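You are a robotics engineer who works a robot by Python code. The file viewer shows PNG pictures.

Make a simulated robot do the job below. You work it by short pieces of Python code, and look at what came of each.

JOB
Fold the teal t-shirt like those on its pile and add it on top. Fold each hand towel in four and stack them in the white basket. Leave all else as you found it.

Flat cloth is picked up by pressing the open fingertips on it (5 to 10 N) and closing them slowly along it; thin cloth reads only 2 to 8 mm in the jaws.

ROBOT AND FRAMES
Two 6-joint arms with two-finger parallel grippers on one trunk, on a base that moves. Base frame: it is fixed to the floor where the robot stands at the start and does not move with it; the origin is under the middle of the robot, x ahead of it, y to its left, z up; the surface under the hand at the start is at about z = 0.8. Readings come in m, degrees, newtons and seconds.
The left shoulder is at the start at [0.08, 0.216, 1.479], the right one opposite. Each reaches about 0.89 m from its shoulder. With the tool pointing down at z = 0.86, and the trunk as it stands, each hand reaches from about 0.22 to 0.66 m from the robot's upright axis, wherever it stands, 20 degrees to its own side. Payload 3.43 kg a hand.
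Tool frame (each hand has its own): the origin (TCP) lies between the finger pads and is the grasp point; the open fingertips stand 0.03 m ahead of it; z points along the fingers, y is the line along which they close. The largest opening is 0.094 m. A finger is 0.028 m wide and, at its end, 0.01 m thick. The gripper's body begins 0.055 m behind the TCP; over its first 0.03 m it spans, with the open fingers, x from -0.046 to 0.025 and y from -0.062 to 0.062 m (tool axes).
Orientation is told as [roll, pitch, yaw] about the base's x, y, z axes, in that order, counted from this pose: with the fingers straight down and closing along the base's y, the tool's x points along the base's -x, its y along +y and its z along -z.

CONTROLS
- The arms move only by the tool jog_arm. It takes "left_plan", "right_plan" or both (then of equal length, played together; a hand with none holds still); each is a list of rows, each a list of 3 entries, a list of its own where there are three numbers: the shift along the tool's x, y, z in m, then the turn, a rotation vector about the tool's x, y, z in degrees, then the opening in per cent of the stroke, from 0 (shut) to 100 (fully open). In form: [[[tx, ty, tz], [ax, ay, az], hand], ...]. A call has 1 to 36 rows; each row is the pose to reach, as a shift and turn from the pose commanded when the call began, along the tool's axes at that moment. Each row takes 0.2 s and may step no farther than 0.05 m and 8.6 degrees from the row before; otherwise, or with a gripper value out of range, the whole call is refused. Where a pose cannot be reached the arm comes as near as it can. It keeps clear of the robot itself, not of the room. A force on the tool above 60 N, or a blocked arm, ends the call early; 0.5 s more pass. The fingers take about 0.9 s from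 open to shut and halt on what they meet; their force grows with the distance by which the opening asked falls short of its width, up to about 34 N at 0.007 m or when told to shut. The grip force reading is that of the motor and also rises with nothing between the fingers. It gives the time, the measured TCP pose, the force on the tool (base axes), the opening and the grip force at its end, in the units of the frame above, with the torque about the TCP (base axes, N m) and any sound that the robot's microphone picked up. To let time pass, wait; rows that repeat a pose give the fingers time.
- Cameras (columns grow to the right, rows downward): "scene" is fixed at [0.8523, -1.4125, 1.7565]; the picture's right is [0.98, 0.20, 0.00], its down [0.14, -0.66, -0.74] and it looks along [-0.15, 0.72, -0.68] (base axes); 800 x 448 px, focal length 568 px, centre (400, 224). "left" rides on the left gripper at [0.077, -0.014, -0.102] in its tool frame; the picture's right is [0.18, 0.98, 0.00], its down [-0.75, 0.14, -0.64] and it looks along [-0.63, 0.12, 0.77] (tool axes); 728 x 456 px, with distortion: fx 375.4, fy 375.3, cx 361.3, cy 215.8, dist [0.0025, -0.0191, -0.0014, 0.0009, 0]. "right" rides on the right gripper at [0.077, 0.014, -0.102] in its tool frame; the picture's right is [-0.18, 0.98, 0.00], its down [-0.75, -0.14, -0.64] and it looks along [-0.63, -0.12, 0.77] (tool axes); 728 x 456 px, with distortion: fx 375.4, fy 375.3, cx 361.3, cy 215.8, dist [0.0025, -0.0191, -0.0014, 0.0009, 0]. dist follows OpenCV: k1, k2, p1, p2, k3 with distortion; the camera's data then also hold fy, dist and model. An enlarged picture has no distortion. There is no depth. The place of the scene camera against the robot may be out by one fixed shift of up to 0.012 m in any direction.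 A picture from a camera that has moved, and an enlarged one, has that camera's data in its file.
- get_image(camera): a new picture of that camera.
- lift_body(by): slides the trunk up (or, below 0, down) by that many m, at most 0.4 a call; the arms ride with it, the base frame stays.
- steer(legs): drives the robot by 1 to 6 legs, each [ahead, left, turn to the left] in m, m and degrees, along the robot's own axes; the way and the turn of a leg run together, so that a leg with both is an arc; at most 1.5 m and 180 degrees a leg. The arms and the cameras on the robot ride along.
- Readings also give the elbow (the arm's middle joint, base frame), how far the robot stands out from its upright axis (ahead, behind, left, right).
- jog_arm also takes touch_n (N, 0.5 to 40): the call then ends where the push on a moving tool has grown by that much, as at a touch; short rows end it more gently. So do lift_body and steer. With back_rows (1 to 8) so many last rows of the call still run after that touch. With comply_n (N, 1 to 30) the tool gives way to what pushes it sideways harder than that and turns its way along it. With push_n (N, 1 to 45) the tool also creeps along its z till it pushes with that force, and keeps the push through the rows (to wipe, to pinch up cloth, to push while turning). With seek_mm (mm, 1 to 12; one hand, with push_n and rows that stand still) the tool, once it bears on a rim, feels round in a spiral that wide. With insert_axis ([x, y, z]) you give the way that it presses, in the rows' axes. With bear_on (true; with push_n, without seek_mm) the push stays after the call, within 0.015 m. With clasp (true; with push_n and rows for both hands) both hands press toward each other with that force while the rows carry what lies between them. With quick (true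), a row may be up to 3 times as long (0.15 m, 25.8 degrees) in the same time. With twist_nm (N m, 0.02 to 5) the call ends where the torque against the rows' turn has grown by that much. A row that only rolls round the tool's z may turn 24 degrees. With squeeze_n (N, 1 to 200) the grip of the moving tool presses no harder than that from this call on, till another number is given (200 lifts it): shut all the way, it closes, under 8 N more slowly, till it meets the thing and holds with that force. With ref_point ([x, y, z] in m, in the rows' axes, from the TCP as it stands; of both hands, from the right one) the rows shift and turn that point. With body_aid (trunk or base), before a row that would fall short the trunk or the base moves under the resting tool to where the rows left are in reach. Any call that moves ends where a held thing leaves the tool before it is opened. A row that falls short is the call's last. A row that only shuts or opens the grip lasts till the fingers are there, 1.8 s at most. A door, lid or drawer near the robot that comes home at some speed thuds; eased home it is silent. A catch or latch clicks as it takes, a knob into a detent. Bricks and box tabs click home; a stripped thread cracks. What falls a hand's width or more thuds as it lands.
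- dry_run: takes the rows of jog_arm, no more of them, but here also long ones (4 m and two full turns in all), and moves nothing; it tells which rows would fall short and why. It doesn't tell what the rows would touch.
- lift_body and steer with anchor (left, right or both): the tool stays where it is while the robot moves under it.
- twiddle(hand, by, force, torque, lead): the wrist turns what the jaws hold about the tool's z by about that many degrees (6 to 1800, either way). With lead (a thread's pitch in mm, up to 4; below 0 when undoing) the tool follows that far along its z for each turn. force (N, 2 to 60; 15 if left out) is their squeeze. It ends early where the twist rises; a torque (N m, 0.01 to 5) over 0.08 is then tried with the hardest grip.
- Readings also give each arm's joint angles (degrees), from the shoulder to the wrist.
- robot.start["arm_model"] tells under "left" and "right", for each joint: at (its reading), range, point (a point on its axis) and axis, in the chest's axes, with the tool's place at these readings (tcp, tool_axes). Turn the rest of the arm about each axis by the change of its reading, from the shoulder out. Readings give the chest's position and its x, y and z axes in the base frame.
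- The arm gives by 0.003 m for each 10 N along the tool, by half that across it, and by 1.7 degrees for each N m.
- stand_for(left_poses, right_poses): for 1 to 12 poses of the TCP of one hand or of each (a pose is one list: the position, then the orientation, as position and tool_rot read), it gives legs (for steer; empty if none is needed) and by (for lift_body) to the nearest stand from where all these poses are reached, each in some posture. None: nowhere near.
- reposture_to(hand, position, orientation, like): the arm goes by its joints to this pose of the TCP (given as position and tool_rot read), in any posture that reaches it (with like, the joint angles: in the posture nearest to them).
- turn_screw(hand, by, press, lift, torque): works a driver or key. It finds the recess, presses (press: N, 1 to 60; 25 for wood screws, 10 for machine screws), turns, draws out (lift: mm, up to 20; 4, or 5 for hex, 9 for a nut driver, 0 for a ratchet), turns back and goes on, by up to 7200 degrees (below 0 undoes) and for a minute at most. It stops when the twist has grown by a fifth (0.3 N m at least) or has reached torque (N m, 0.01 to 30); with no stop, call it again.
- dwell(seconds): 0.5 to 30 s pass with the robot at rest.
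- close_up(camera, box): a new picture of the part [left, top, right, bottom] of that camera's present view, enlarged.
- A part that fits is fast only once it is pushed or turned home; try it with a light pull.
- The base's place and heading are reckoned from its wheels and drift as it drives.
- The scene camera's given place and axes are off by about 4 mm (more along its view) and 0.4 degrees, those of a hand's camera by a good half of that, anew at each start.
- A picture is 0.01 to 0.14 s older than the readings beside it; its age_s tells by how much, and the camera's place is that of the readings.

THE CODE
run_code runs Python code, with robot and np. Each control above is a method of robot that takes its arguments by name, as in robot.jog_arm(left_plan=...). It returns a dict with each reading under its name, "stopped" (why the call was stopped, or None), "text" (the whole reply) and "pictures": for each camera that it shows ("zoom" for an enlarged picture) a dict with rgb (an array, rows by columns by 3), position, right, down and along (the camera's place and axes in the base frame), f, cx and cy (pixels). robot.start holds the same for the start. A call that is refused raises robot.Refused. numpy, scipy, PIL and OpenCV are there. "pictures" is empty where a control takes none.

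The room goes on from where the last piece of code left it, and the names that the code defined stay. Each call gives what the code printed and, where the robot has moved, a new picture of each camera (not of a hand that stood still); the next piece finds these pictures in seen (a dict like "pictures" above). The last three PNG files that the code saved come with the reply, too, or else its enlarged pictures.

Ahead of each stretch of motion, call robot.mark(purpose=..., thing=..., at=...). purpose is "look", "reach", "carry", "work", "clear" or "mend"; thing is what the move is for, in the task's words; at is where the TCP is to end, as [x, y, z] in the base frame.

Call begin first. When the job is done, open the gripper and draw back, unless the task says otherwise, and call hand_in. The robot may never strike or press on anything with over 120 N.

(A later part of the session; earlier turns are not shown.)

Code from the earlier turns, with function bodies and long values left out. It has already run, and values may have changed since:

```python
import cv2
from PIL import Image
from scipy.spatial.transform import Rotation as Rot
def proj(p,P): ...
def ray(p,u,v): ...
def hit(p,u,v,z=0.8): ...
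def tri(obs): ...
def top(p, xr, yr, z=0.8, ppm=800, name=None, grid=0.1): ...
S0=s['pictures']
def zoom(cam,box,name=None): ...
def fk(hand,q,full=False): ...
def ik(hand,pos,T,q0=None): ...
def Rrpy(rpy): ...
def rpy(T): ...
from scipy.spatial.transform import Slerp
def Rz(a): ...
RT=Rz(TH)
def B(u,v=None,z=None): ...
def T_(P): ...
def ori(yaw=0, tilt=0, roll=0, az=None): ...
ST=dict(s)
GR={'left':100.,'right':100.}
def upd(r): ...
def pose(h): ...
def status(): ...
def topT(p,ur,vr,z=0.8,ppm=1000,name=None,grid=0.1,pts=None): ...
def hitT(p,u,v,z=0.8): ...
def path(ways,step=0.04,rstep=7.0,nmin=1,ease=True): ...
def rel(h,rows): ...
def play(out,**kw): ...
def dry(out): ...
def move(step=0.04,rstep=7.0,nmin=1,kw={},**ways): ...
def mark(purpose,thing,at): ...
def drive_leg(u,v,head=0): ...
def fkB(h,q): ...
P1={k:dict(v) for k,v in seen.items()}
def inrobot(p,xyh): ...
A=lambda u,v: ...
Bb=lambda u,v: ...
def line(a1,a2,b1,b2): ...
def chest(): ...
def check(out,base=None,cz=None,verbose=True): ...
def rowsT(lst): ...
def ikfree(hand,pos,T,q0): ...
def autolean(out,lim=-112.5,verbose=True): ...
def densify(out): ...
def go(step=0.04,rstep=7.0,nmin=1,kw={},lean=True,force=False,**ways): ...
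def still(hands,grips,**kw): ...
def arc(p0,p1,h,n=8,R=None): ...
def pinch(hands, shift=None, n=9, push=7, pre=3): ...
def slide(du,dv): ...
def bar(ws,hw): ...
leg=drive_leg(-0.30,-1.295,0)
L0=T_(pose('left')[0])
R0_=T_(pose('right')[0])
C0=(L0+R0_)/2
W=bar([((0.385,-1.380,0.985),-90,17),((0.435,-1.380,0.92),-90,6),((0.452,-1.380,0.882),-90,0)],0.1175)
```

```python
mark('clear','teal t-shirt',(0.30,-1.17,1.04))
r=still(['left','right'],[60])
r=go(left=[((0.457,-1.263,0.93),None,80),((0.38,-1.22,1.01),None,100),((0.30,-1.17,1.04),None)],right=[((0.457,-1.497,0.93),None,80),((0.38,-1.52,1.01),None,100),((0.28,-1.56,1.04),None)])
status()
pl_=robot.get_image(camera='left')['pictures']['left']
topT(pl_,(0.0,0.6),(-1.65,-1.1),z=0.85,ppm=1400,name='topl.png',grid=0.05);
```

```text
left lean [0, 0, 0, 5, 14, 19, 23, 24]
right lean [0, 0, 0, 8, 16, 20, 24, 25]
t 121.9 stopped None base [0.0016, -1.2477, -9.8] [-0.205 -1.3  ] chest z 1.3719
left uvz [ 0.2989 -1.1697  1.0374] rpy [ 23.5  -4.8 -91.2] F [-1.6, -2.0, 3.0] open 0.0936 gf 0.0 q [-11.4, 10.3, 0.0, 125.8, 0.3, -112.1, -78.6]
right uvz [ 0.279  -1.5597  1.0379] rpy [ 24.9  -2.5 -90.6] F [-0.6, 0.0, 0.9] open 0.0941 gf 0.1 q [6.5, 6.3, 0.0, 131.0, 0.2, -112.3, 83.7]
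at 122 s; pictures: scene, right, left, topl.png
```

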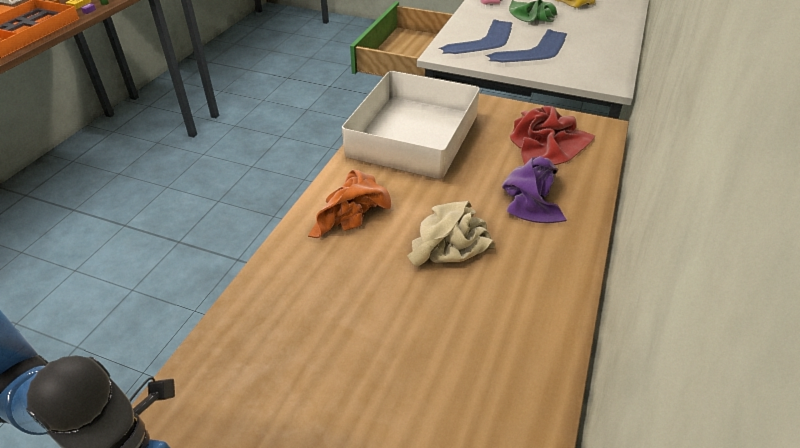

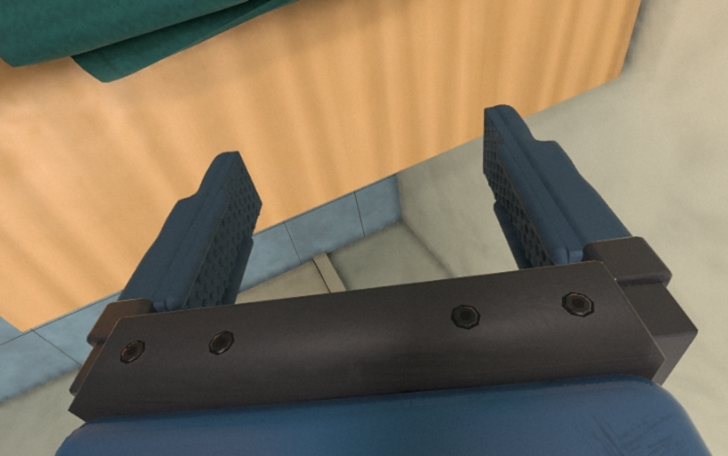

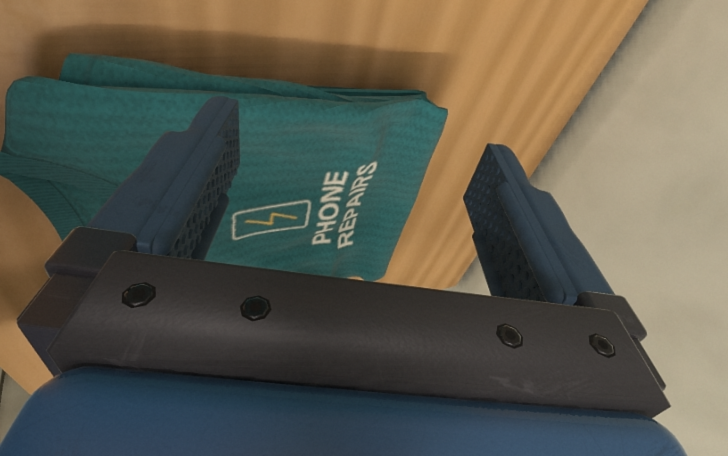

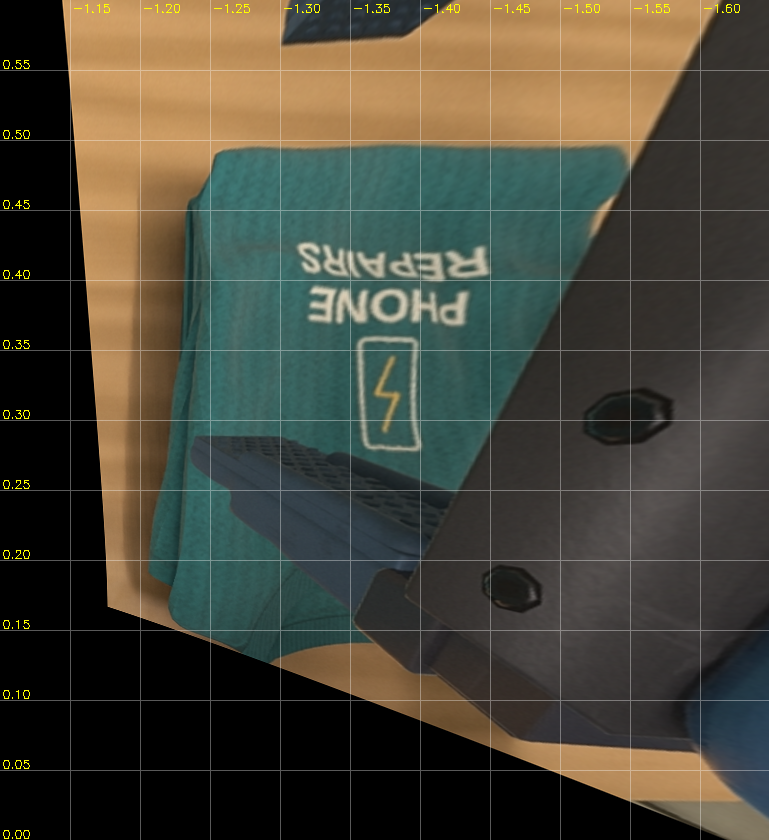

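```python
P7={k:dict(v) for k,v in seen.items()}
for z in (0.835,0.85):
  print(z,'R',[hitT(seen['right'],*uv,z).round(3)[:2].tolist() for uv in [(14,67),(72,57),(104,82),(295,0)]])
  print(z,'L',[hitT(seen['left'],*uv,z).round(3)[:2].tolist() for uv in [(8,82),(65,55),(300,83),(447,110),(385,278)]])
zoom('left',[0,10,300,200],'z1.png'); zoom('right',[0,0,320,120],'z2.png')
topT(seen['right'],(0.0,0.6),(-1.65,-1.1),z=0.84,ppm=1400,name='topr.png',grid=0.05);
```

```text
0.835 R [[0.147, -1.525], [0.179, -1.53], [0.187, -1.549], [0.327, -1.537]]
0.835 L [[0.15, -1.231], [0.186, -1.214], [0.341, -1.234], [0.504, -1.264], [0.515, -1.575]]
0.85 R [[0.152, -1.523], [0.182, -1.527], [0.19, -1.546], [0.323, -1.534]]
0.85 L [[0.155, -1.224], [0.189, -1.207], [0.336, -1.226], [0.491, -1.255], [0.5, -1.549]]
at 122 s; pictures: z1.png, z2.png, topr.png
```

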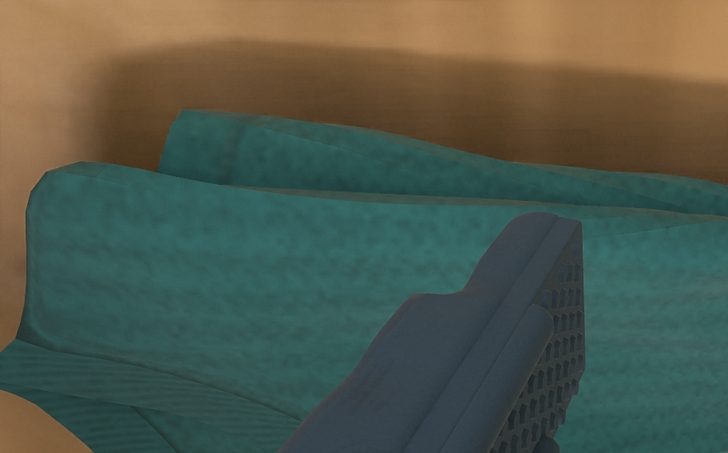

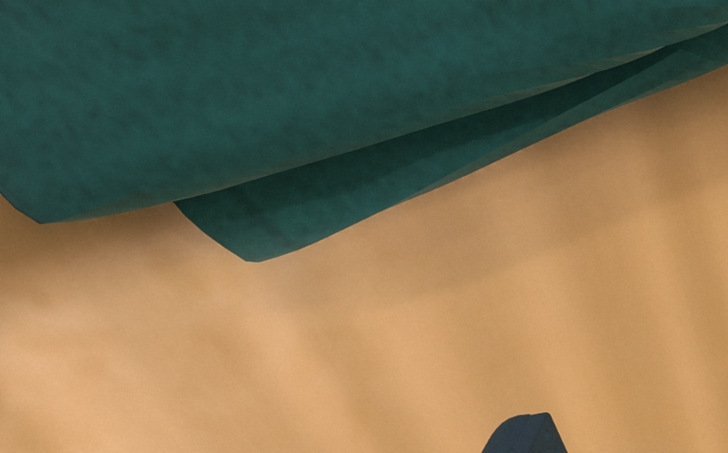

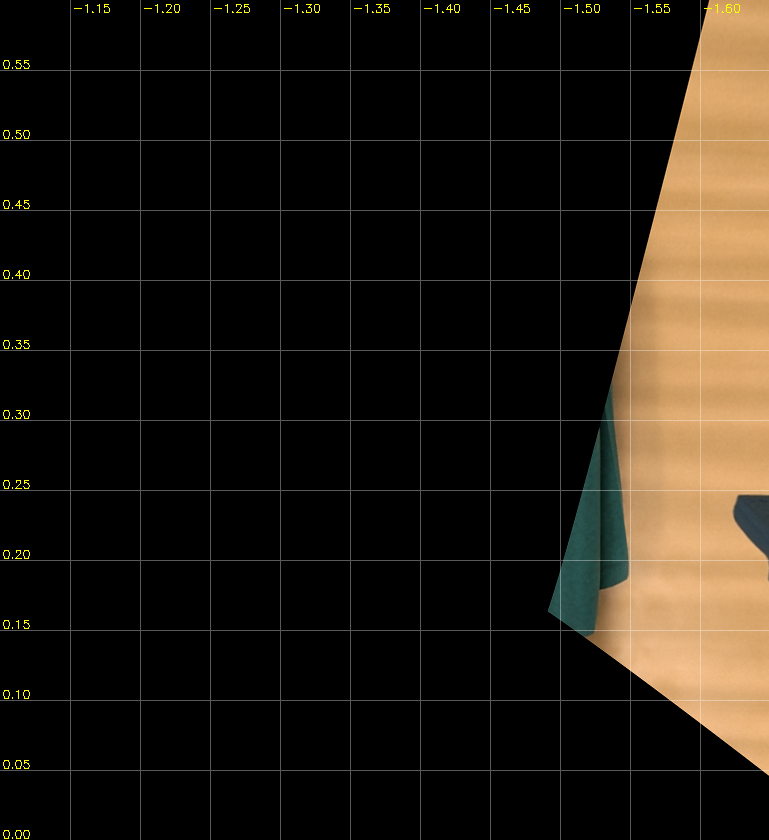

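```python
mark('work','teal t-shirt',(0.235,-1.229,0.885))
R9=ori(-90)
r=go(left=[((0.24,-1.178,0.90),R9,55),((0.235,-1.180,0.838),None)],right=[((0.24,-1.577,0.90),R9,55),((0.235,-1.577,0.838),None)])
status()
Pa={k:robot.get_image(camera=k)['pictures'][k] for k in('left','right')}
r=go(left=[((0.235,-1.194,0.842),None),((0.235,-1.217,0.866),None),((0.235,-1.231,0.886),None),((0.24,-1.225,0.92),None)],
     right=[((0.235,-1.566,0.842),None),((0.235,-1.544,0.866),None),((0.235,-1.529,0.886),None),((0.24,-1.535,0.92),None)],step=0.012)
status()
Image.fromarray(np.vstack([Pa['left']['rgb'],Pa['right']['rgb']])).save('a.png')
```

```text
left lean [0, 1, 2, 2, 0, 0, 0]
right lean [0, 1, 2, 2, 0, 0, 0]
t 124.0 stopped None base [0.0016, -1.2477, -9.8] [-0.205 -1.3  ] chest z 1.3719
left uvz [ 0.2356 -1.1797  0.8376] rpy [  0.3   0.  -89.8] F [-1.1, -1.4, 0.4] open 0.0516 gf 0.1 q [-15.0, 2.6, 0.0, 99.7, -0.1, -101.9, -74.8]
right uvz [ 0.2343 -1.578   0.8376] rpy [ -0.   -0.3 -89.9] F [0.1, -1.2, 1.8] open 0.0518 gf 0.0 q [9.8, 1.4, 0.0, 101.0, -0.3, -102.4, 80.0]
left lean [0, 0, 0, 0, 0, 0, 0, 0, 1, 3, 4]
right lean [0, 0, 0, 0, 0, 0, 0, 0, 2, 4, 5]
t 126.6 stopped None base [0.0016, -1.2476, -9.8] [-0.205 -1.3  ] chest z 1.3719
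left uvz [ 0.24   -1.2253  0.9198] rpy [  3.7  -1.3 -89.8] F [-1.1, -1.8, 0.1] open 0.0516 gf 0.1 q [-21.3, 6.2, 0.0, 110.3, -0.2, -112.6, -68.5]
right uvz [ 0.2403 -1.5352  0.9203] rpy [  4.9  -0.4 -89.9] F [0.1, -0.5, 0.7] open 0.0518 gf 0.1 q [3.1, 1.9, 0.0, 115.6, -0.2, -112.6, 86.7]
at 127 s; pictures: scene, right, left, a.png
```

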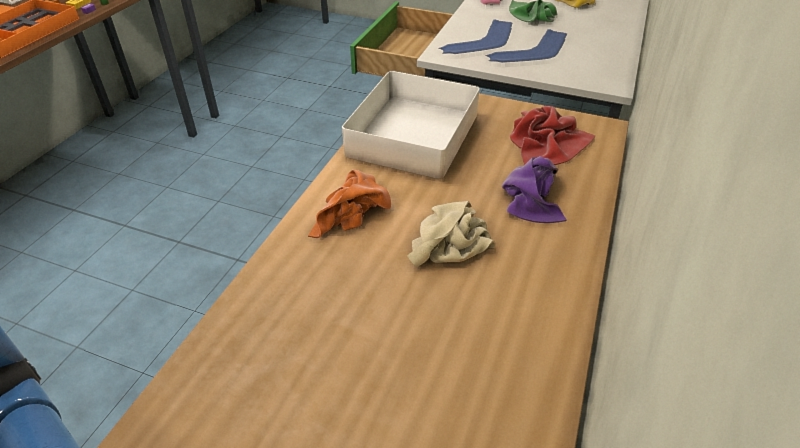

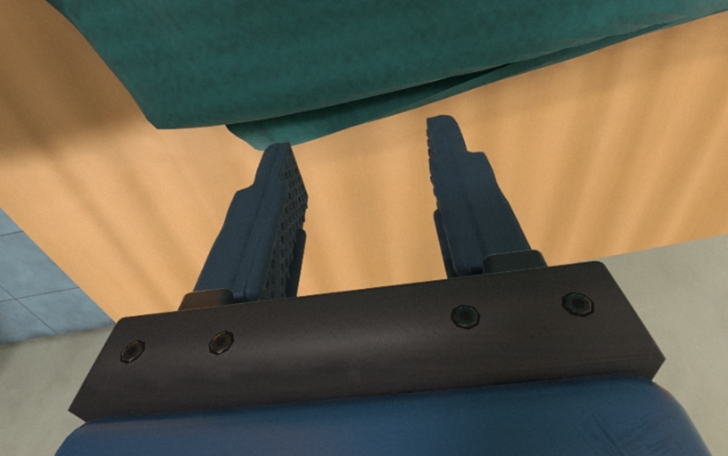

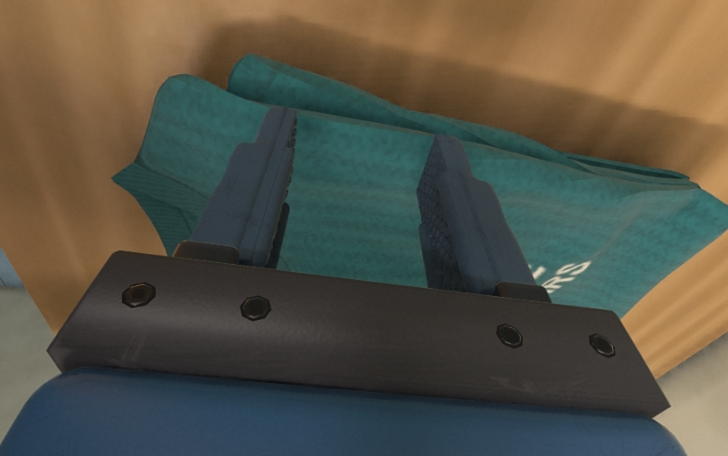

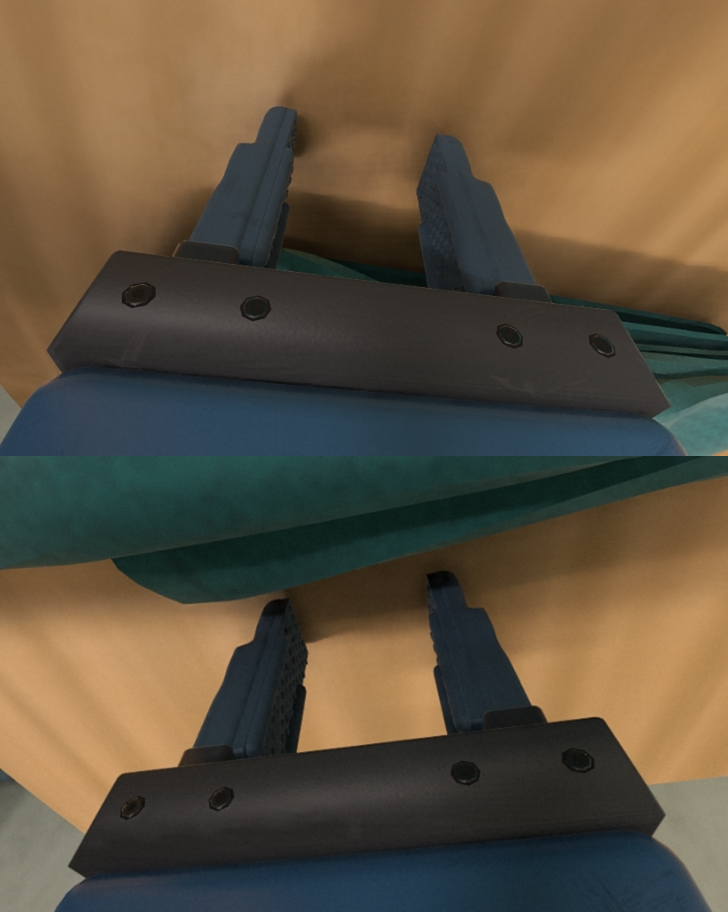

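```python
P8={k:dict(v) for k,v in seen.items()}
def triT(*obs):
    X,e=tri(obs); return T_(X).round(4).tolist(),np.round(e,4).tolist()
print('R hem corner before',triT((P7['right'],104,82),(Pa['right'],184,603-456)))
print('R hem corner after',hitT(P8['right'],259,150,0.84).round(4))
print('R shoulder',triT((P7['right'],14,67),(P8['right'],158,128)))
print('L hem corner',triT((P7['left'],70,54),(P8['left'],248,54)))
print('L shoulder',triT((P7['left'],22,77),(P8['left'],178,74)))
print('L fold corner',triT((P7['left'],447,110),(P8['left'],728,205)))
print('collar tip',hitT(P8['left'],112,179,0.835).round(3))
```

```text
R hem corner before ([0.1878, -1.5471, 0.8412], [0.0006, 0.0006])
R hem corner after [ 0.1893 -1.5502  0.84  ]
R shoulder ([0.1532, -1.5217, 0.8542], [0.0004, 0.0004])
L hem corner ([0.1892, -1.2139, 0.8342], [0.0008, 0.0008])
L shoulder ([0.1578, -1.2287, 0.8346], [0.0006, 0.0006])
L fold corner ([0.4844, -1.2497, 0.8562], [0.001, 0.001])
collar tip [ 0.113 -1.298  0.835]
at 127 s; pictures: none, as the robot has not moved
```

```python
zo=zoom('scene',[283,160,417,250],'z1.png'); zb=zoom('scene',[385,190,519,280],'z2.png')
Image.fromarray(np.vstack([S0['right']['rgb'][20:260,140:520][::-1,::-1].repeat(2,0).repeat(2,1), P1['left']['rgb'][0:160,348:728][::-1,::-1].repeat(2,0).repeat(2,1)])).save('a.png')
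```

```text
at 127 s; pictures: z1.png, z2.png, a.png
```

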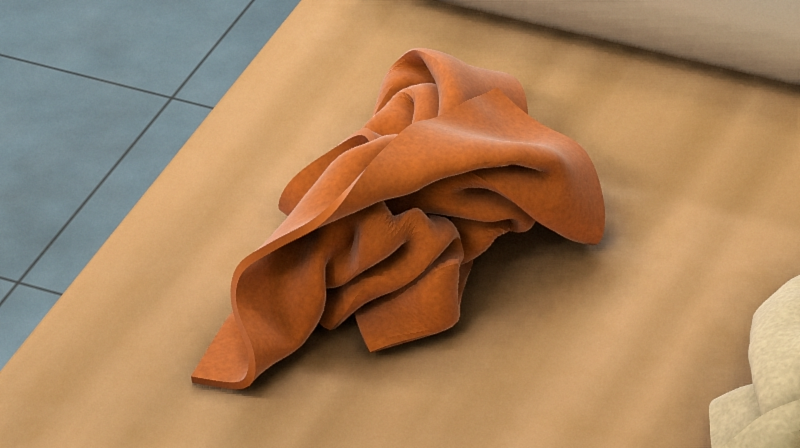

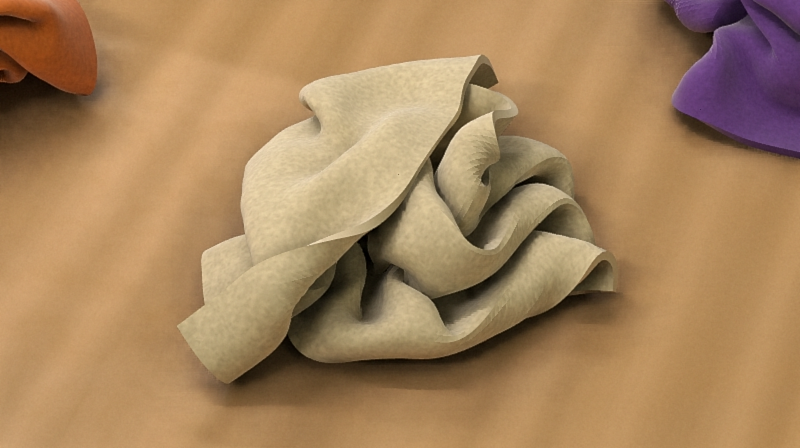

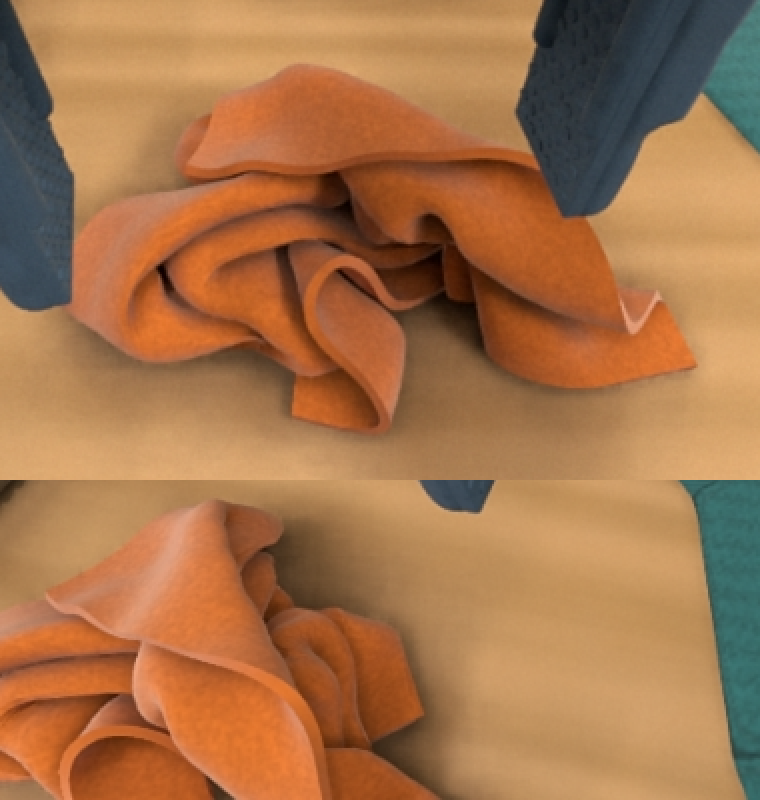

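```python
def aR(x,y): return (140+(759-x)/2,20+(479-y)/2)
def aL(x,y): return (348+(759-x)/2,(319-(y-480))/2)
print('B',triT((zo,500,90),(S0['right'],*aR(186,172))),triT((zo,500,90),(P1['left'],*aL(47,598))))
print('A',hitT(zo,192,376,0.806).round(3),hitT(S0['right'],*aR(695,367),0.806).round(3))
print('C',triT((zo,372,350),(P1['left'],*aL(423,716))))
print('D',hitT(S0['right'],*aR(293,413),0.804).round(3))
print('edge',triT((zo,392,138),(S0['right'],*aR(420,157))))
print('basket',[hitT(S0['scene'],*uv,0.8).round(3) for uv in [(346,159),(440,180),(477,118)]])
for z in (0.88,0.89,0.9,0.91): print(z,[hitT(S0['scene'],*uv,z).round(3)[:2].tolist() for uv in [(341,126),(445,151),(480,87),(389,70)]])
print('rim far corners (left cam)',triT((S0['scene'],445,150),(S0['left'],68,203)),triT((S0['scene'],479,87),(S0['left'],641,12)))
```

```text
B ([0.1699, -0.2589, 0.8538], [0.0071, 0.0071]) ([0.1714, -0.2717, 0.862], [0.0037, 0.0037])
A [ 0.092 -0.474  0.806] [ 0.109 -0.462  0.806]
C ([0.168, -0.4209, 0.8071], [0.0046, 0.0046])
D [ 0.094 -0.297  0.804]
edge ([0.154, -0.3502, 0.8845], [0.0073, 0.0073])
basket [array([ 0.04 , -0.149,  0.8  ]), array([ 0.319, -0.144,  0.8  ]), array([0.329, 0.196, 0.8  ])]
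0.88 [[0.011, -0.11], [0.321, -0.119], [0.317, 0.245], [0.013, 0.246]]
0.89 [[0.019, -0.124], [0.325, -0.133], [0.321, 0.228], [0.02, 0.228]]
0.9 [[0.026, -0.138], [0.329, -0.147], [0.325, 0.21], [0.027, 0.21]]
0.91 [[0.033, -0.151], [0.333, -0.16], [0.329, 0.192], [0.035, 0.192]]
rim far corners (left cam) ([0.3274, -0.131, 0.8948], [0.0036, 0.0036]) ([0.152, 0.3819, 0.758], [0.1309, 0.1309])
at 127 s; pictures: none, as the robot has not moved
```

```python
mark('reach','orange hand towel',(0.11,-0.46,0.92))
r=upd(robot.lift_body(by=0.125))
Pp={k:robot.get_image(camera=k)['pictures'][k] for k in('left',)}
leg=drive_leg(-0.33,-0.40,0); print(leg)
r=upd(robot.steer(legs=[leg])); status()
topT(Pp['left'],(0.0,0.6),(-1.65,-1.1),z=0.845,ppm=1200,name='topl.png',grid=0.05);
```

```text
[-0.1263, 0.8998, 0.2]
t 134.7 stopped None base [0.0338, -0.3263, -10.6] [-0.327 -0.386] chest z 1.4968
left uvz [ 0.1188 -0.3177  1.0451] rpy [  3.8  -1.4 -90.7] F [-1.0, -2.3, 0.7] open 0.0516 gf 0.0 q [-21.3, 6.3, 0.0, 110.3, -0.2, -112.6, -68.5]
right uvz [ 0.1141 -0.6273  1.0456] rpy [  4.9  -0.5 -90.8] F [0.2, -1.0, 1.4] open 0.0518 gf 0.0 q [3.0, 1.9, 0.0, 115.6, -0.2, -112.6, 86.8]
at 135 s; pictures: scene, right, left, topl.png
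```

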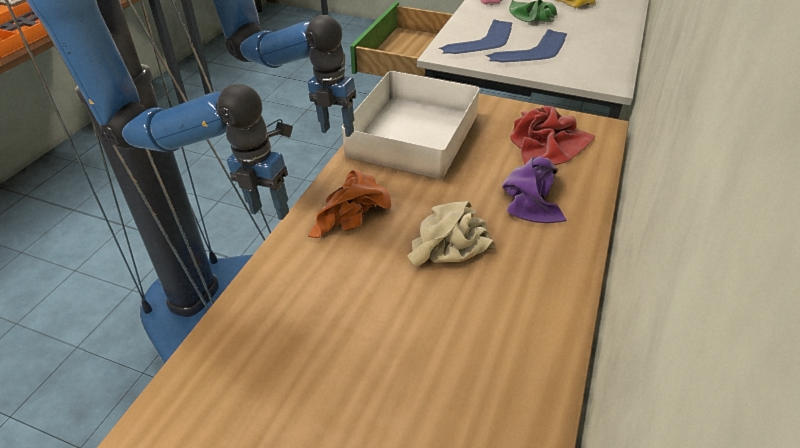

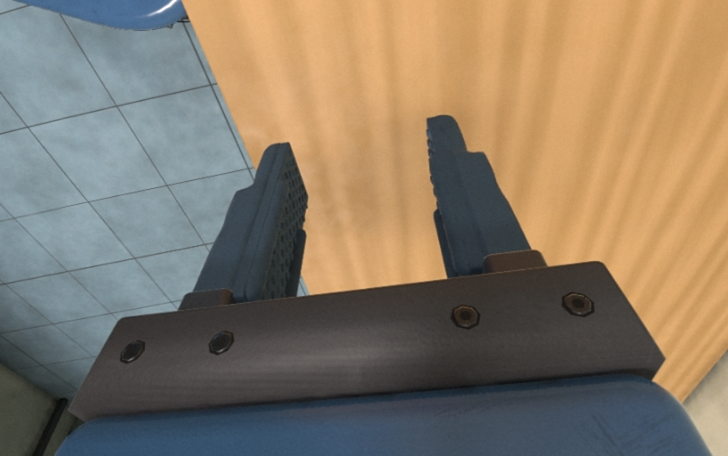

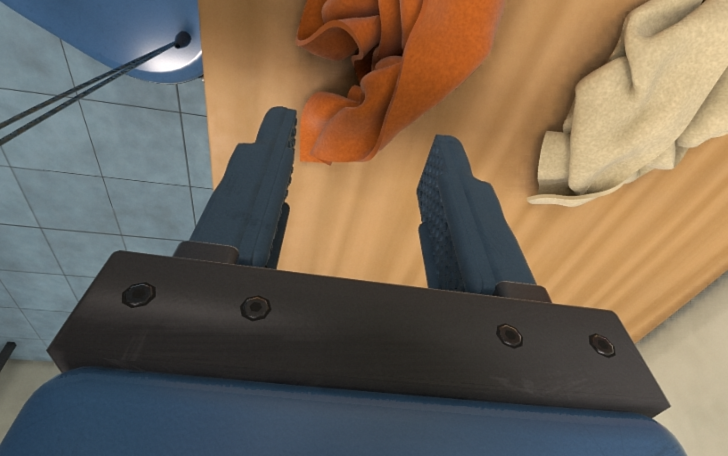

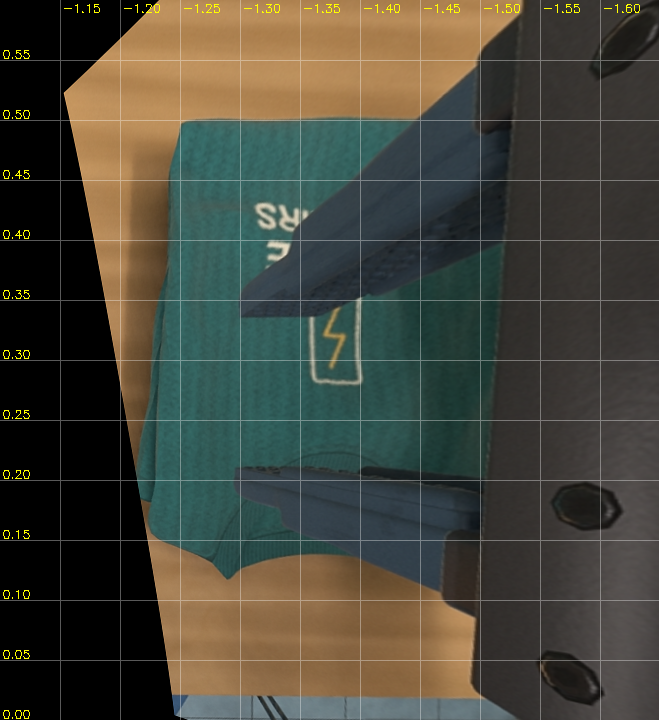

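```python
SOFF=np.zeros(3)
def scn(box=None):
    p=dict(robot.get_image(camera='scene')['pictures']['scene'] if box is None else zoom('scene',box))
    p['position']=np.array(p['position'])+SOFF; return p
def tips(h):
    p,R=pose(h); o=ST[h+'_opening']/2
    return np.array([p+R@np.array([sx*0.014,sy*(o+t),0.03]) for sy in(-1,1) for t in (0,0.01) for sx in(-1,1)])
def draw(p,pts,name,col=(255,0,0),lab=False,lines=None):
    im=np.ascontiguousarray(p['rgb']).copy()
    for i,uv in enumerate(proj(p,np.array(pts))):
        cv2.circle(im,(int(round(uv[0])),int(round(uv[1]))),2,col,-1)
        if lab: cv2.putText(im,str(i),(int(uv[0])+3,int(uv[1])-3),0,0.4,col,1)
    if name: Image.fromarray(im).save(name)
    return im
def boxat(P,w=134,cam=None):
    c=proj(cam or dict(S0['scene'],position=S0['scene']['position']+SOFF),np.array(P)); W,H=(800,448) if cam is None else (728,456); h=w*H/W
    x=np.clip(c[0]-w/2,0,W-w); y=np.clip(c[1]-h/2,0,H-h); return [x,y,x+w,y+h]
za=scn(boxat(pose('left')[0])); zb_=scn(boxat(pose('right')[0]))
Image.fromarray(np.vstack([draw(za,tips('left'),None,lab=True),draw(zb_,tips('right'),None,lab=True)])).save('a.png')
zl=zoom('left',[260,0,520,180],'z2.png')
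print(hitT(seen['left'],301,161,0.805).round(4))
```

```text
[ 0.0952 -0.4659  0.805 ]
at 135 s; pictures: a.png, z2.png
```

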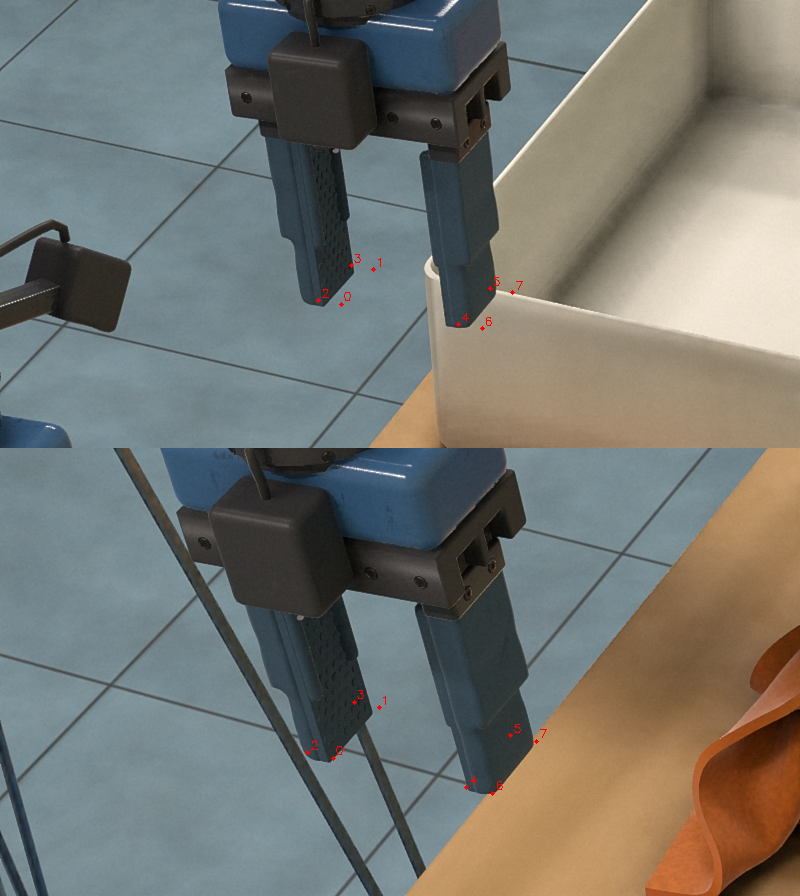

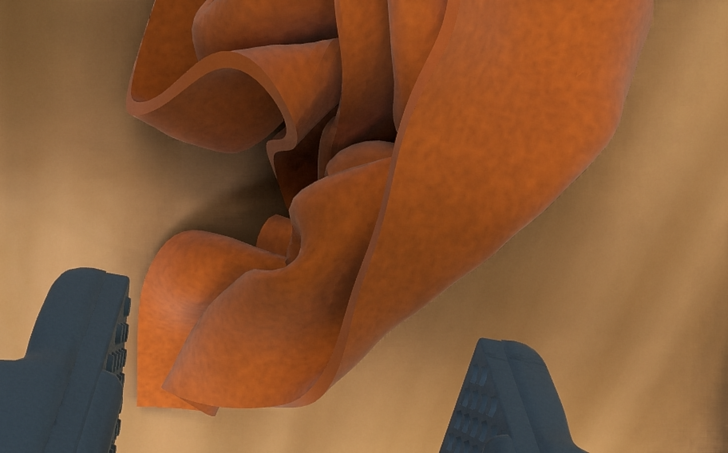

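```python
SOFF=RT@np.array([0.005,0.004,0])
r=go(left=[((0.10,-0.10,1.09),ori(-90),70)],right=[((0.09,-0.50,0.96),ori(-20),40),((0.098,-0.443,0.90),ori(0),39)])
status()
```

```text
Traceback (most recent call last):
  File "code54", line 3, in <module>
    r=go(left=[((0.10,-0.10,1.09),ori(-90),70)],right=[((0.09,-0.50,0.96),ori(-20),40),((0.098,-0.443,0.90),ori(0),39)])
  File "code12", line 44, in go
    out=path(ways,step,rstep,nmin)
  File "code5", line 58, in path
    rr=Slerp(t,Rs)(tt); gg=np.interp(tt,t,G)
       ~~~~~^^^^^^
ValueError: Expected number of rotations to be equal to number of timestamps given, got 2 rotations and 3 timestamps.
at 135 s; pictures: none, as the robot has not moved
```

```python
_path0=path
def path(ways,step=0.04,rstep=7.0,nmin=1,ease=True):
    n=max(len(w) for w in ways.values()); W={}
    for h,w in ways.items():
        if len(w)==n: W[h]=w; continue
        p,R=pose(h); P=[T_(p)];Rs=[R];G=[GR[h]]
        for a in w:
            a=list(a)+[None]*(3-len(a))
            P.append(P[-1] if a[0] is None else np.array(a[0],float)); Rs.append(Rs[-1] if a[1] is None else a[1]); G.append(G[-1] if a[2] is None else a[2])
        t=np.linspace(0,1,len(P)); tt=np.linspace(0,1,n+1)[1:]
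        sl=Slerp(t,Rot.from_matrix(np.array(Rs))); P=np.array(P)
        W[h]=[(np.array([np.interp(x,t,P[:,k]) for k in range(3)]),sl(x).as_matrix(),float(np.interp(x,t,G))) for x in tt]
    return _path0(W,step,rstep,nmin,ease)
r=go(left=[((0.10,-0.10,1.09),ori(-90),70)],right=[((0.09,-0.52,0.97),ori(-40),45),((0.098,-0.443,0.90),ori(0),39)])
status()
```

```text
left lean [1, 2, 2, 4, 5, 5, 6, 7, 8, 10, 10, 11, 12, 13, 14]
t 138.2 stopped None base [0.0338, -0.3266, -10.6] [-0.327 -0.387] chest z 1.4968
left uvz [ 0.1001 -0.1007  1.0906] rpy [ 13.3   2.8 -89.5] F [0.1, -3.8, 0.8] open 0.0655 gf 0.0 q [12.4, -2.1, 0.0, 128.1, -0.2, -112.4, -101.4]
right uvz [ 0.098  -0.444   0.9001] rpy [-0.1  0.1  0.1] F [-2.1, -1.0, 1.0] open 0.0389 gf 0.1 q [-25.4, 4.5, 0.0, 86.2, 0.0, -90.8, 24.3]
at 138 s; pictures: scene, right, left
```

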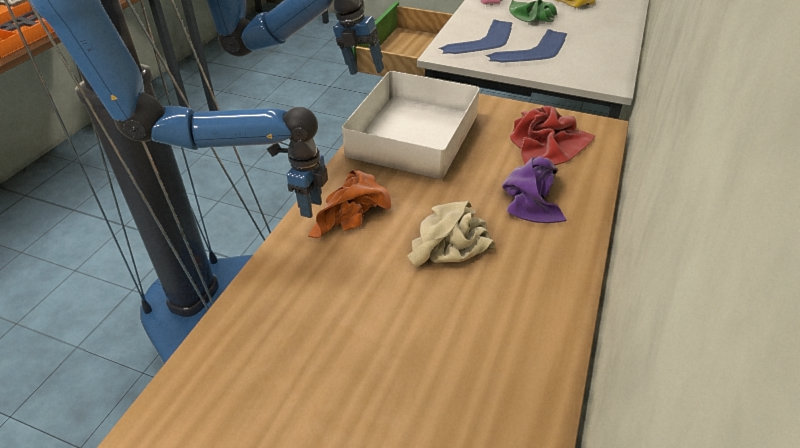

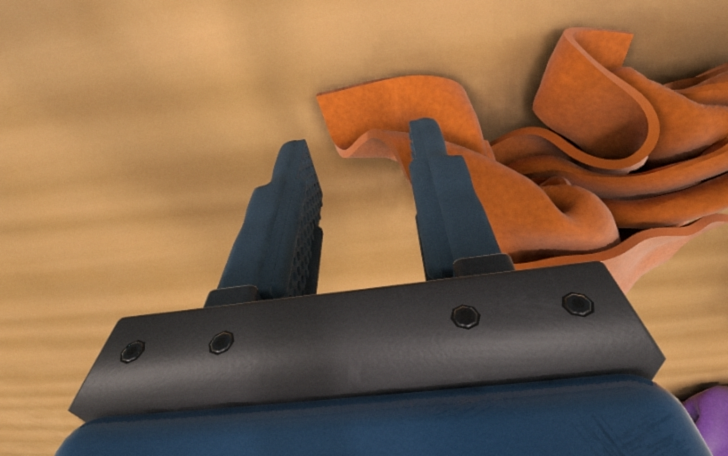

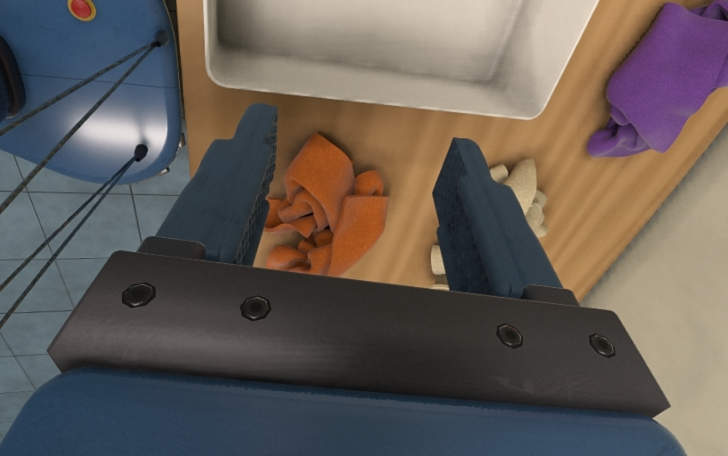

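```python
P9={k:dict(v) for k,v in seen.items()}
print([hitT(seen['right'],*uv,0.805).round(4).tolist() for uv in [(317,96),(340,157),(420,76),(465,88)]])
print('peak',triT((zl,165,390),(seen['right'],368,130)))
print('B',triT((seen['left'],345,196),(scn(),366,177)))
topT(seen['right'],(0.04,0.2),(-0.52,-0.26),z=0.805,ppm=3000,name='topr.png',grid=0.02);
```

```text
[[0.0969, -0.4684, 0.805], [0.1362, -0.4644, 0.805], [0.0963, -0.4129, 0.805], [0.107, -0.3899, 0.805]]
peak ([0.106, -0.4413, 0.8321], [0.0022, 0.0022])
B ([0.1668, -0.2657, 0.8572], [0.004, 0.004])
at 138 s; pictures: topr.png
```

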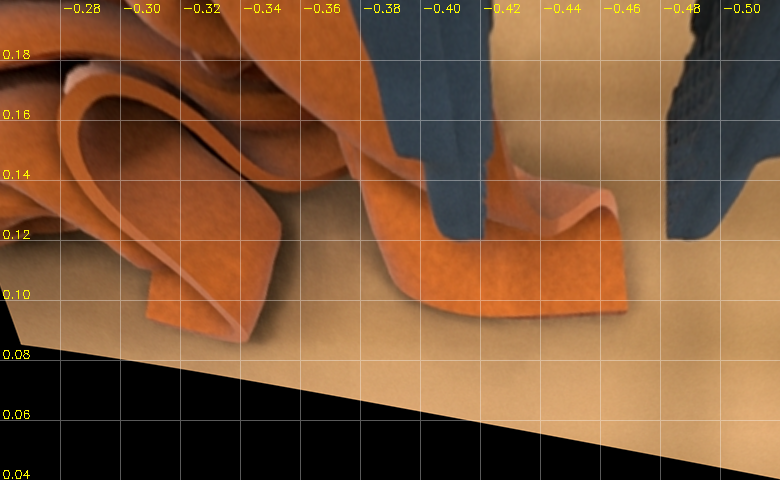

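```python
r=go(right=[((0.094,-0.4425,0.86),ori(0)),((0.096,-0.4425,0.838),None)],step=0.025)
mark('work','orange hand towel',(0.096,-0.4425,0.834))
r=pinch(['right'],dict(right=[0,0.004,0]),pre=5,n=9,push=7)
status()
zoom('right',[250,40,500,200],'z1.png');
```

```text
t 145.3 stopped None base [0.0338, -0.3267, -10.6] [-0.327 -0.387] chest z 1.4968
left uvz [ 0.0998 -0.1011  1.0906] rpy [ 13.3   2.8 -89.5] F [0.1, -3.9, 0.8] open 0.0655 gf 0.0 q [12.4, -2.1, 0.0, 128.1, -0.2, -112.4, -101.4]
right uvz [ 0.0963 -0.4382  0.8368] rpy [ 0.2 -0.5 -0.3] F [-0.1, 0.1, 7.4] open 0.0026 gf 34.0 q [-26.3, 6.5, 0.0, 72.1, 0.0, -78.0, 25.6]
at 145 s; pictures: scene, right, z1.png
```

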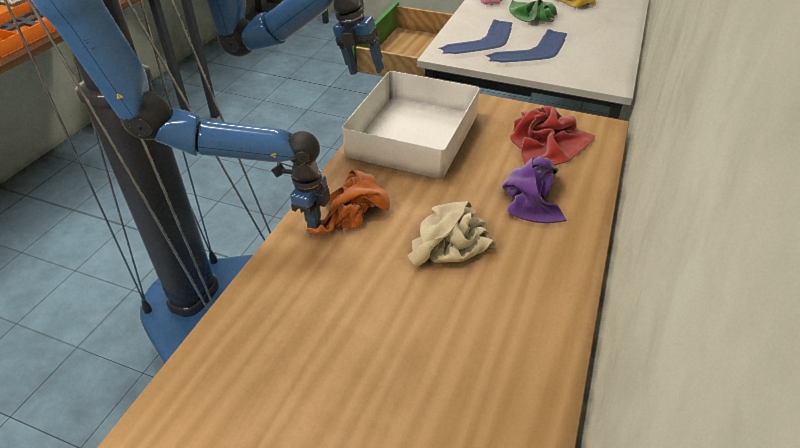

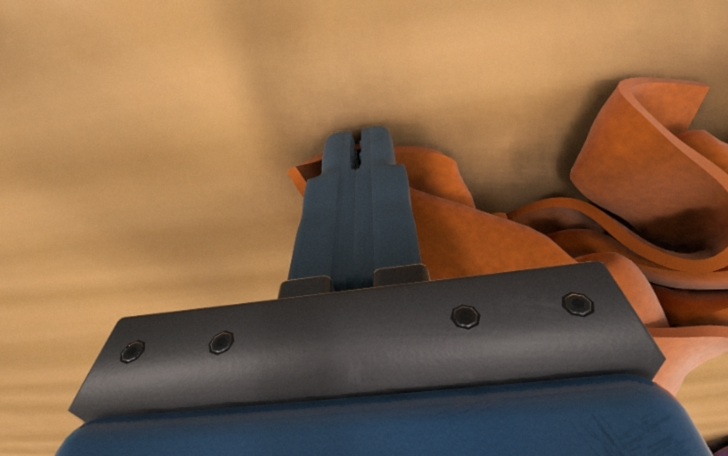

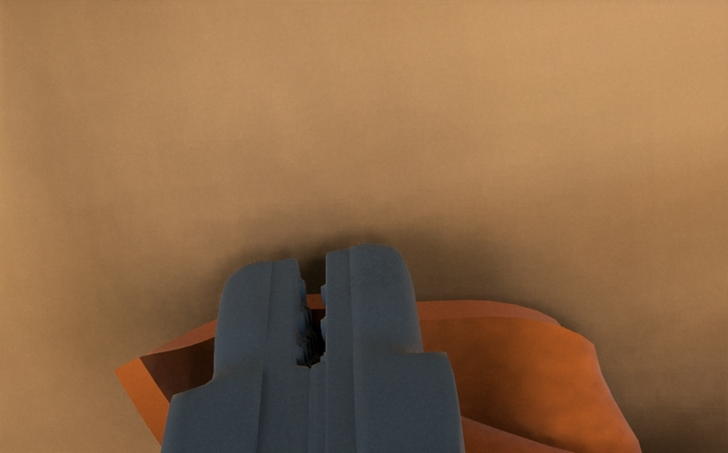

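```python
z=scn(boxat(B(0.11,-0.42,0.82))); Image.fromarray(z['rgb']).save('z1.png')
zoom('left',[220,120,420,300],'z2.png');
```

```text
at 145 s; pictures: z1.png, z2.png
```

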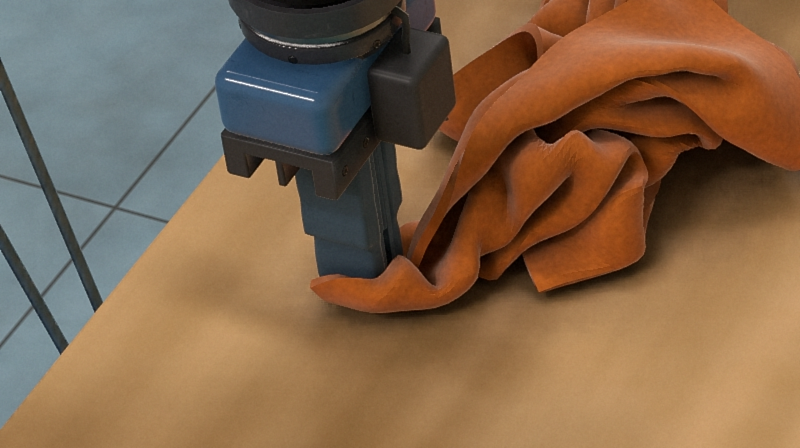

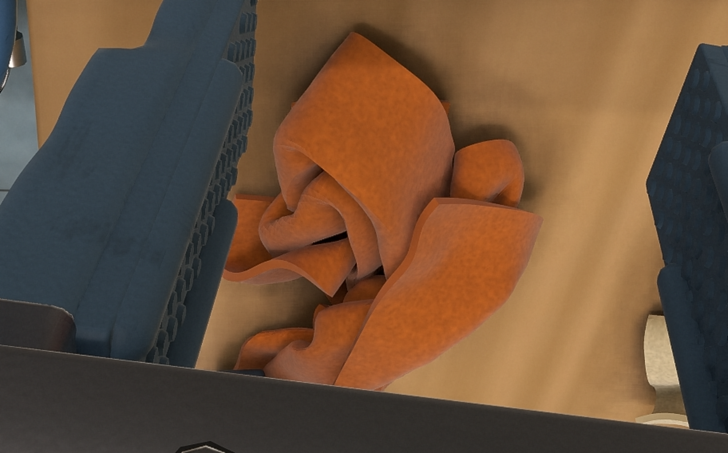

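```python
mark('mend','orange hand towel',(0.098,-0.436,0.842))
r=go(right=[((0.096,-0.437,0.845),ori(0),25),((0.096,-0.434,0.845),None,60)],nmin=4)
status()
z=scn(boxat(B(0.11,-0.42,0.82))); Image.fromarray(z['rgb']).save('z1.png')
```

```text
t 147.2 stopped None base [0.0338, -0.3267, -10.6] [-0.327 -0.387] chest z 1.4968
left uvz [ 0.1001 -0.1011  1.0906] rpy [ 13.3   2.8 -89.5] F [0.1, -3.6, 0.8] open 0.0655 gf 0.1 q [12.4, -2.1, 0.0, 128.1, -0.2, -112.4, -101.3]
right uvz [ 0.0966 -0.4341  0.8424] rpy [-0.1  0.2  0.1] F [0.1, -1.9, 2.4] open 0.0564 gf 0.1 q [-26.8, 7.0, 0.0, 72.5, 0.0, -79.8, 25.8]
at 147 s; pictures: scene, right, z1.png
```

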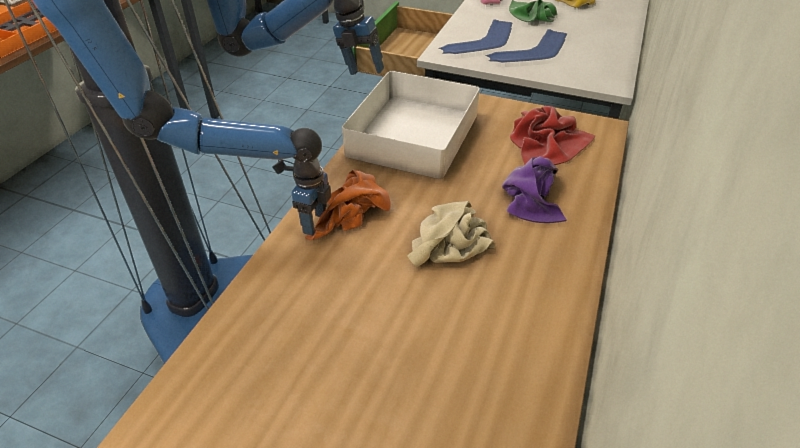

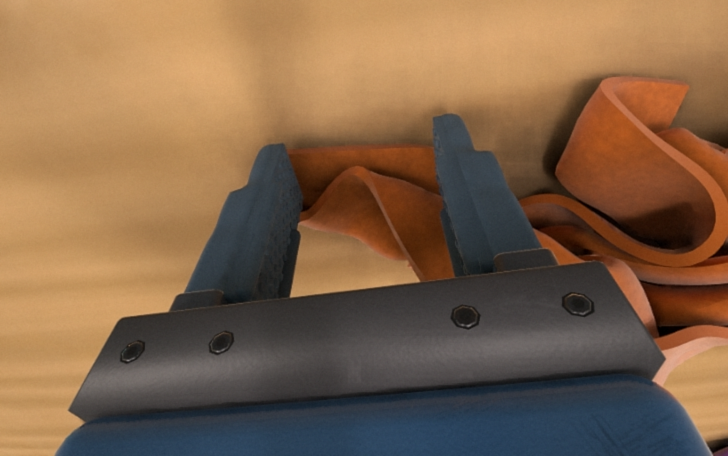

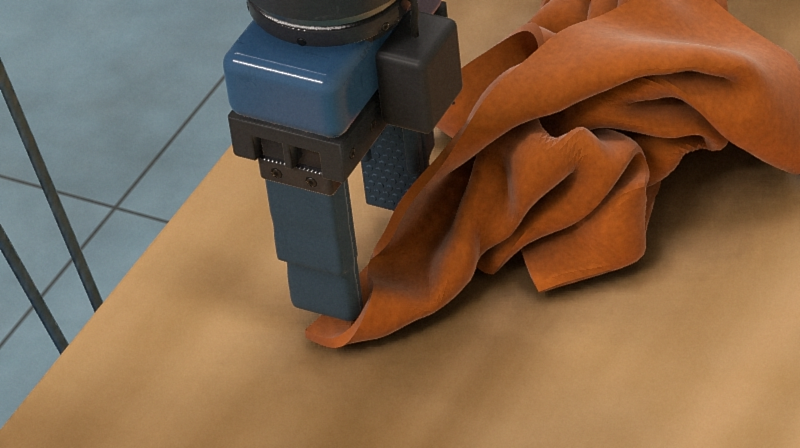

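```python
r=go(right=[((0.102,-0.435,0.837),ori(0))])
mark('work','orange hand towel',(0.102,-0.435,0.834))
r=pinch(['right'],dict(right=[0,0.003,0]),pre=5,n=10,push=7)
status()
z=scn(boxat(B(0.11,-0.42,0.82))); Image.fromarray(z['rgb']).save('z1.png')
```

```text
t 158.2 stopped None base [0.0338, -0.3267, -10.6] [-0.327 -0.387] chest z 1.4968
left uvz [ 0.0995 -0.1011  1.0908] rpy [ 13.3   2.8 -89.5] F [0.1, -3.7, 0.7] open 0.0655 gf 0.0 q [12.4, -2.1, 0.0, 128.1, -0.2, -112.4, -101.4]
right uvz [ 0.1022 -0.4317  0.8345] rpy [-0.1  0.1  0.1] F [1.3, -0.9, 6.7] open 0.0067 gf 11.1 q [-26.8, 8.6, 0.0, 69.0, 0.0, -77.7, 25.7]
at 158 s; pictures: scene, right, z1.png
```

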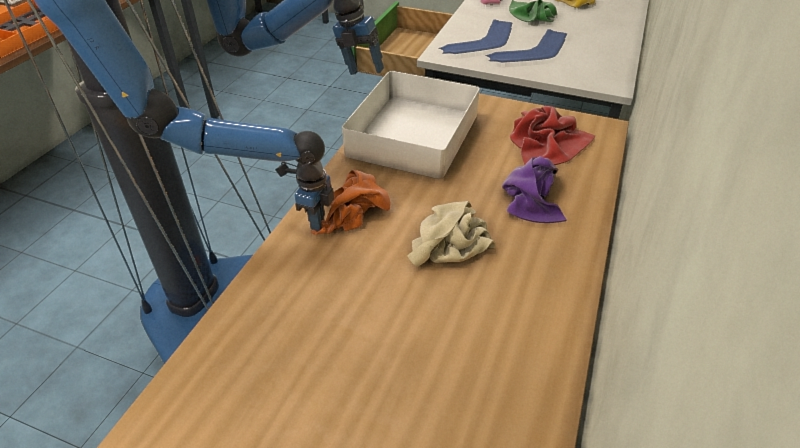

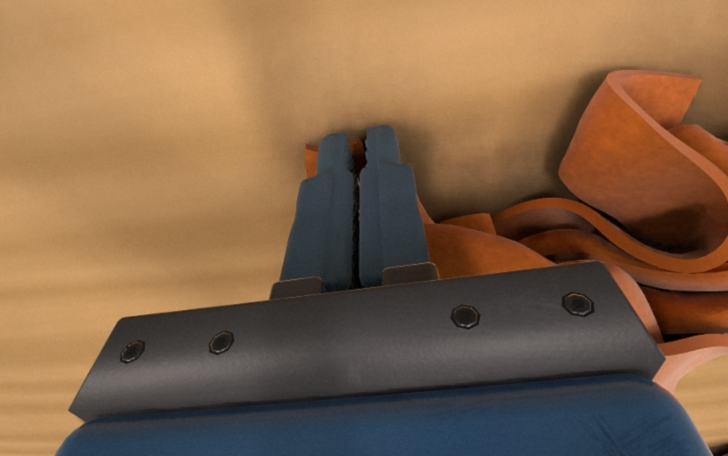

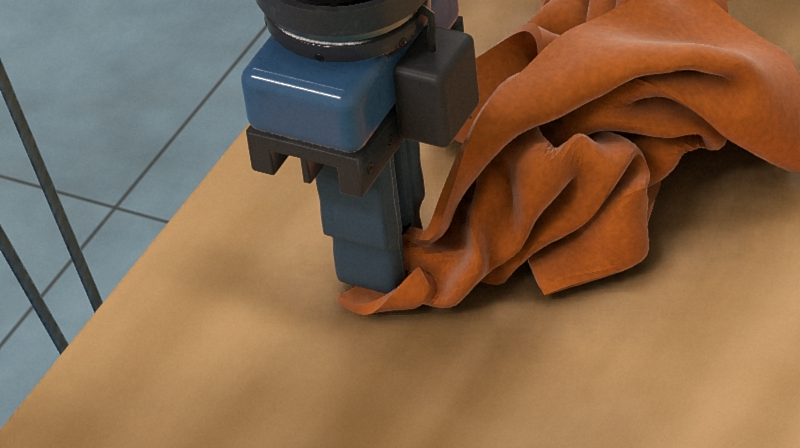

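```python
mark('work','orange hand towel',(0.17,-0.56,1.29))
r=go(right=[((0.11,-0.45,0.93),ori(0)),((0.15,-0.52,1.12),ori(0,14)),((0.18,-0.56,1.29),ori(0,36))],step=0.045)
status()
z=scn([130,20,490,340]); Image.fromarray(z['rgb']).save('z1.png')
```

```text
right lean [0, 0, 0, 0, 0, 0, 2, 5, 6, 7, 9, 9]
t 161.1 stopped None base [0.0338, -0.3267, -10.6] [-0.327 -0.387] chest z 1.4968
left uvz [ 0.1001 -0.1012  1.0906] rpy [ 13.3   2.8 -89.5] F [-0.6, -3.0, 0.5] open 0.0655 gf 0.0 q [12.3, -2.1, 0.0, 128.1, -0.2, -112.4, -101.4]
right uvz [ 0.1803 -0.5615  1.2871] rpy [  1.5 -44.9  -1.1] F [1.7, -3.3, -0.6] open 0.0062 gf 9.8 q [-8.6, 14.7, 0.0, 141.8, -5.1, -111.7, 4.3]
at 161 s; pictures: scene, right, z1.png
```

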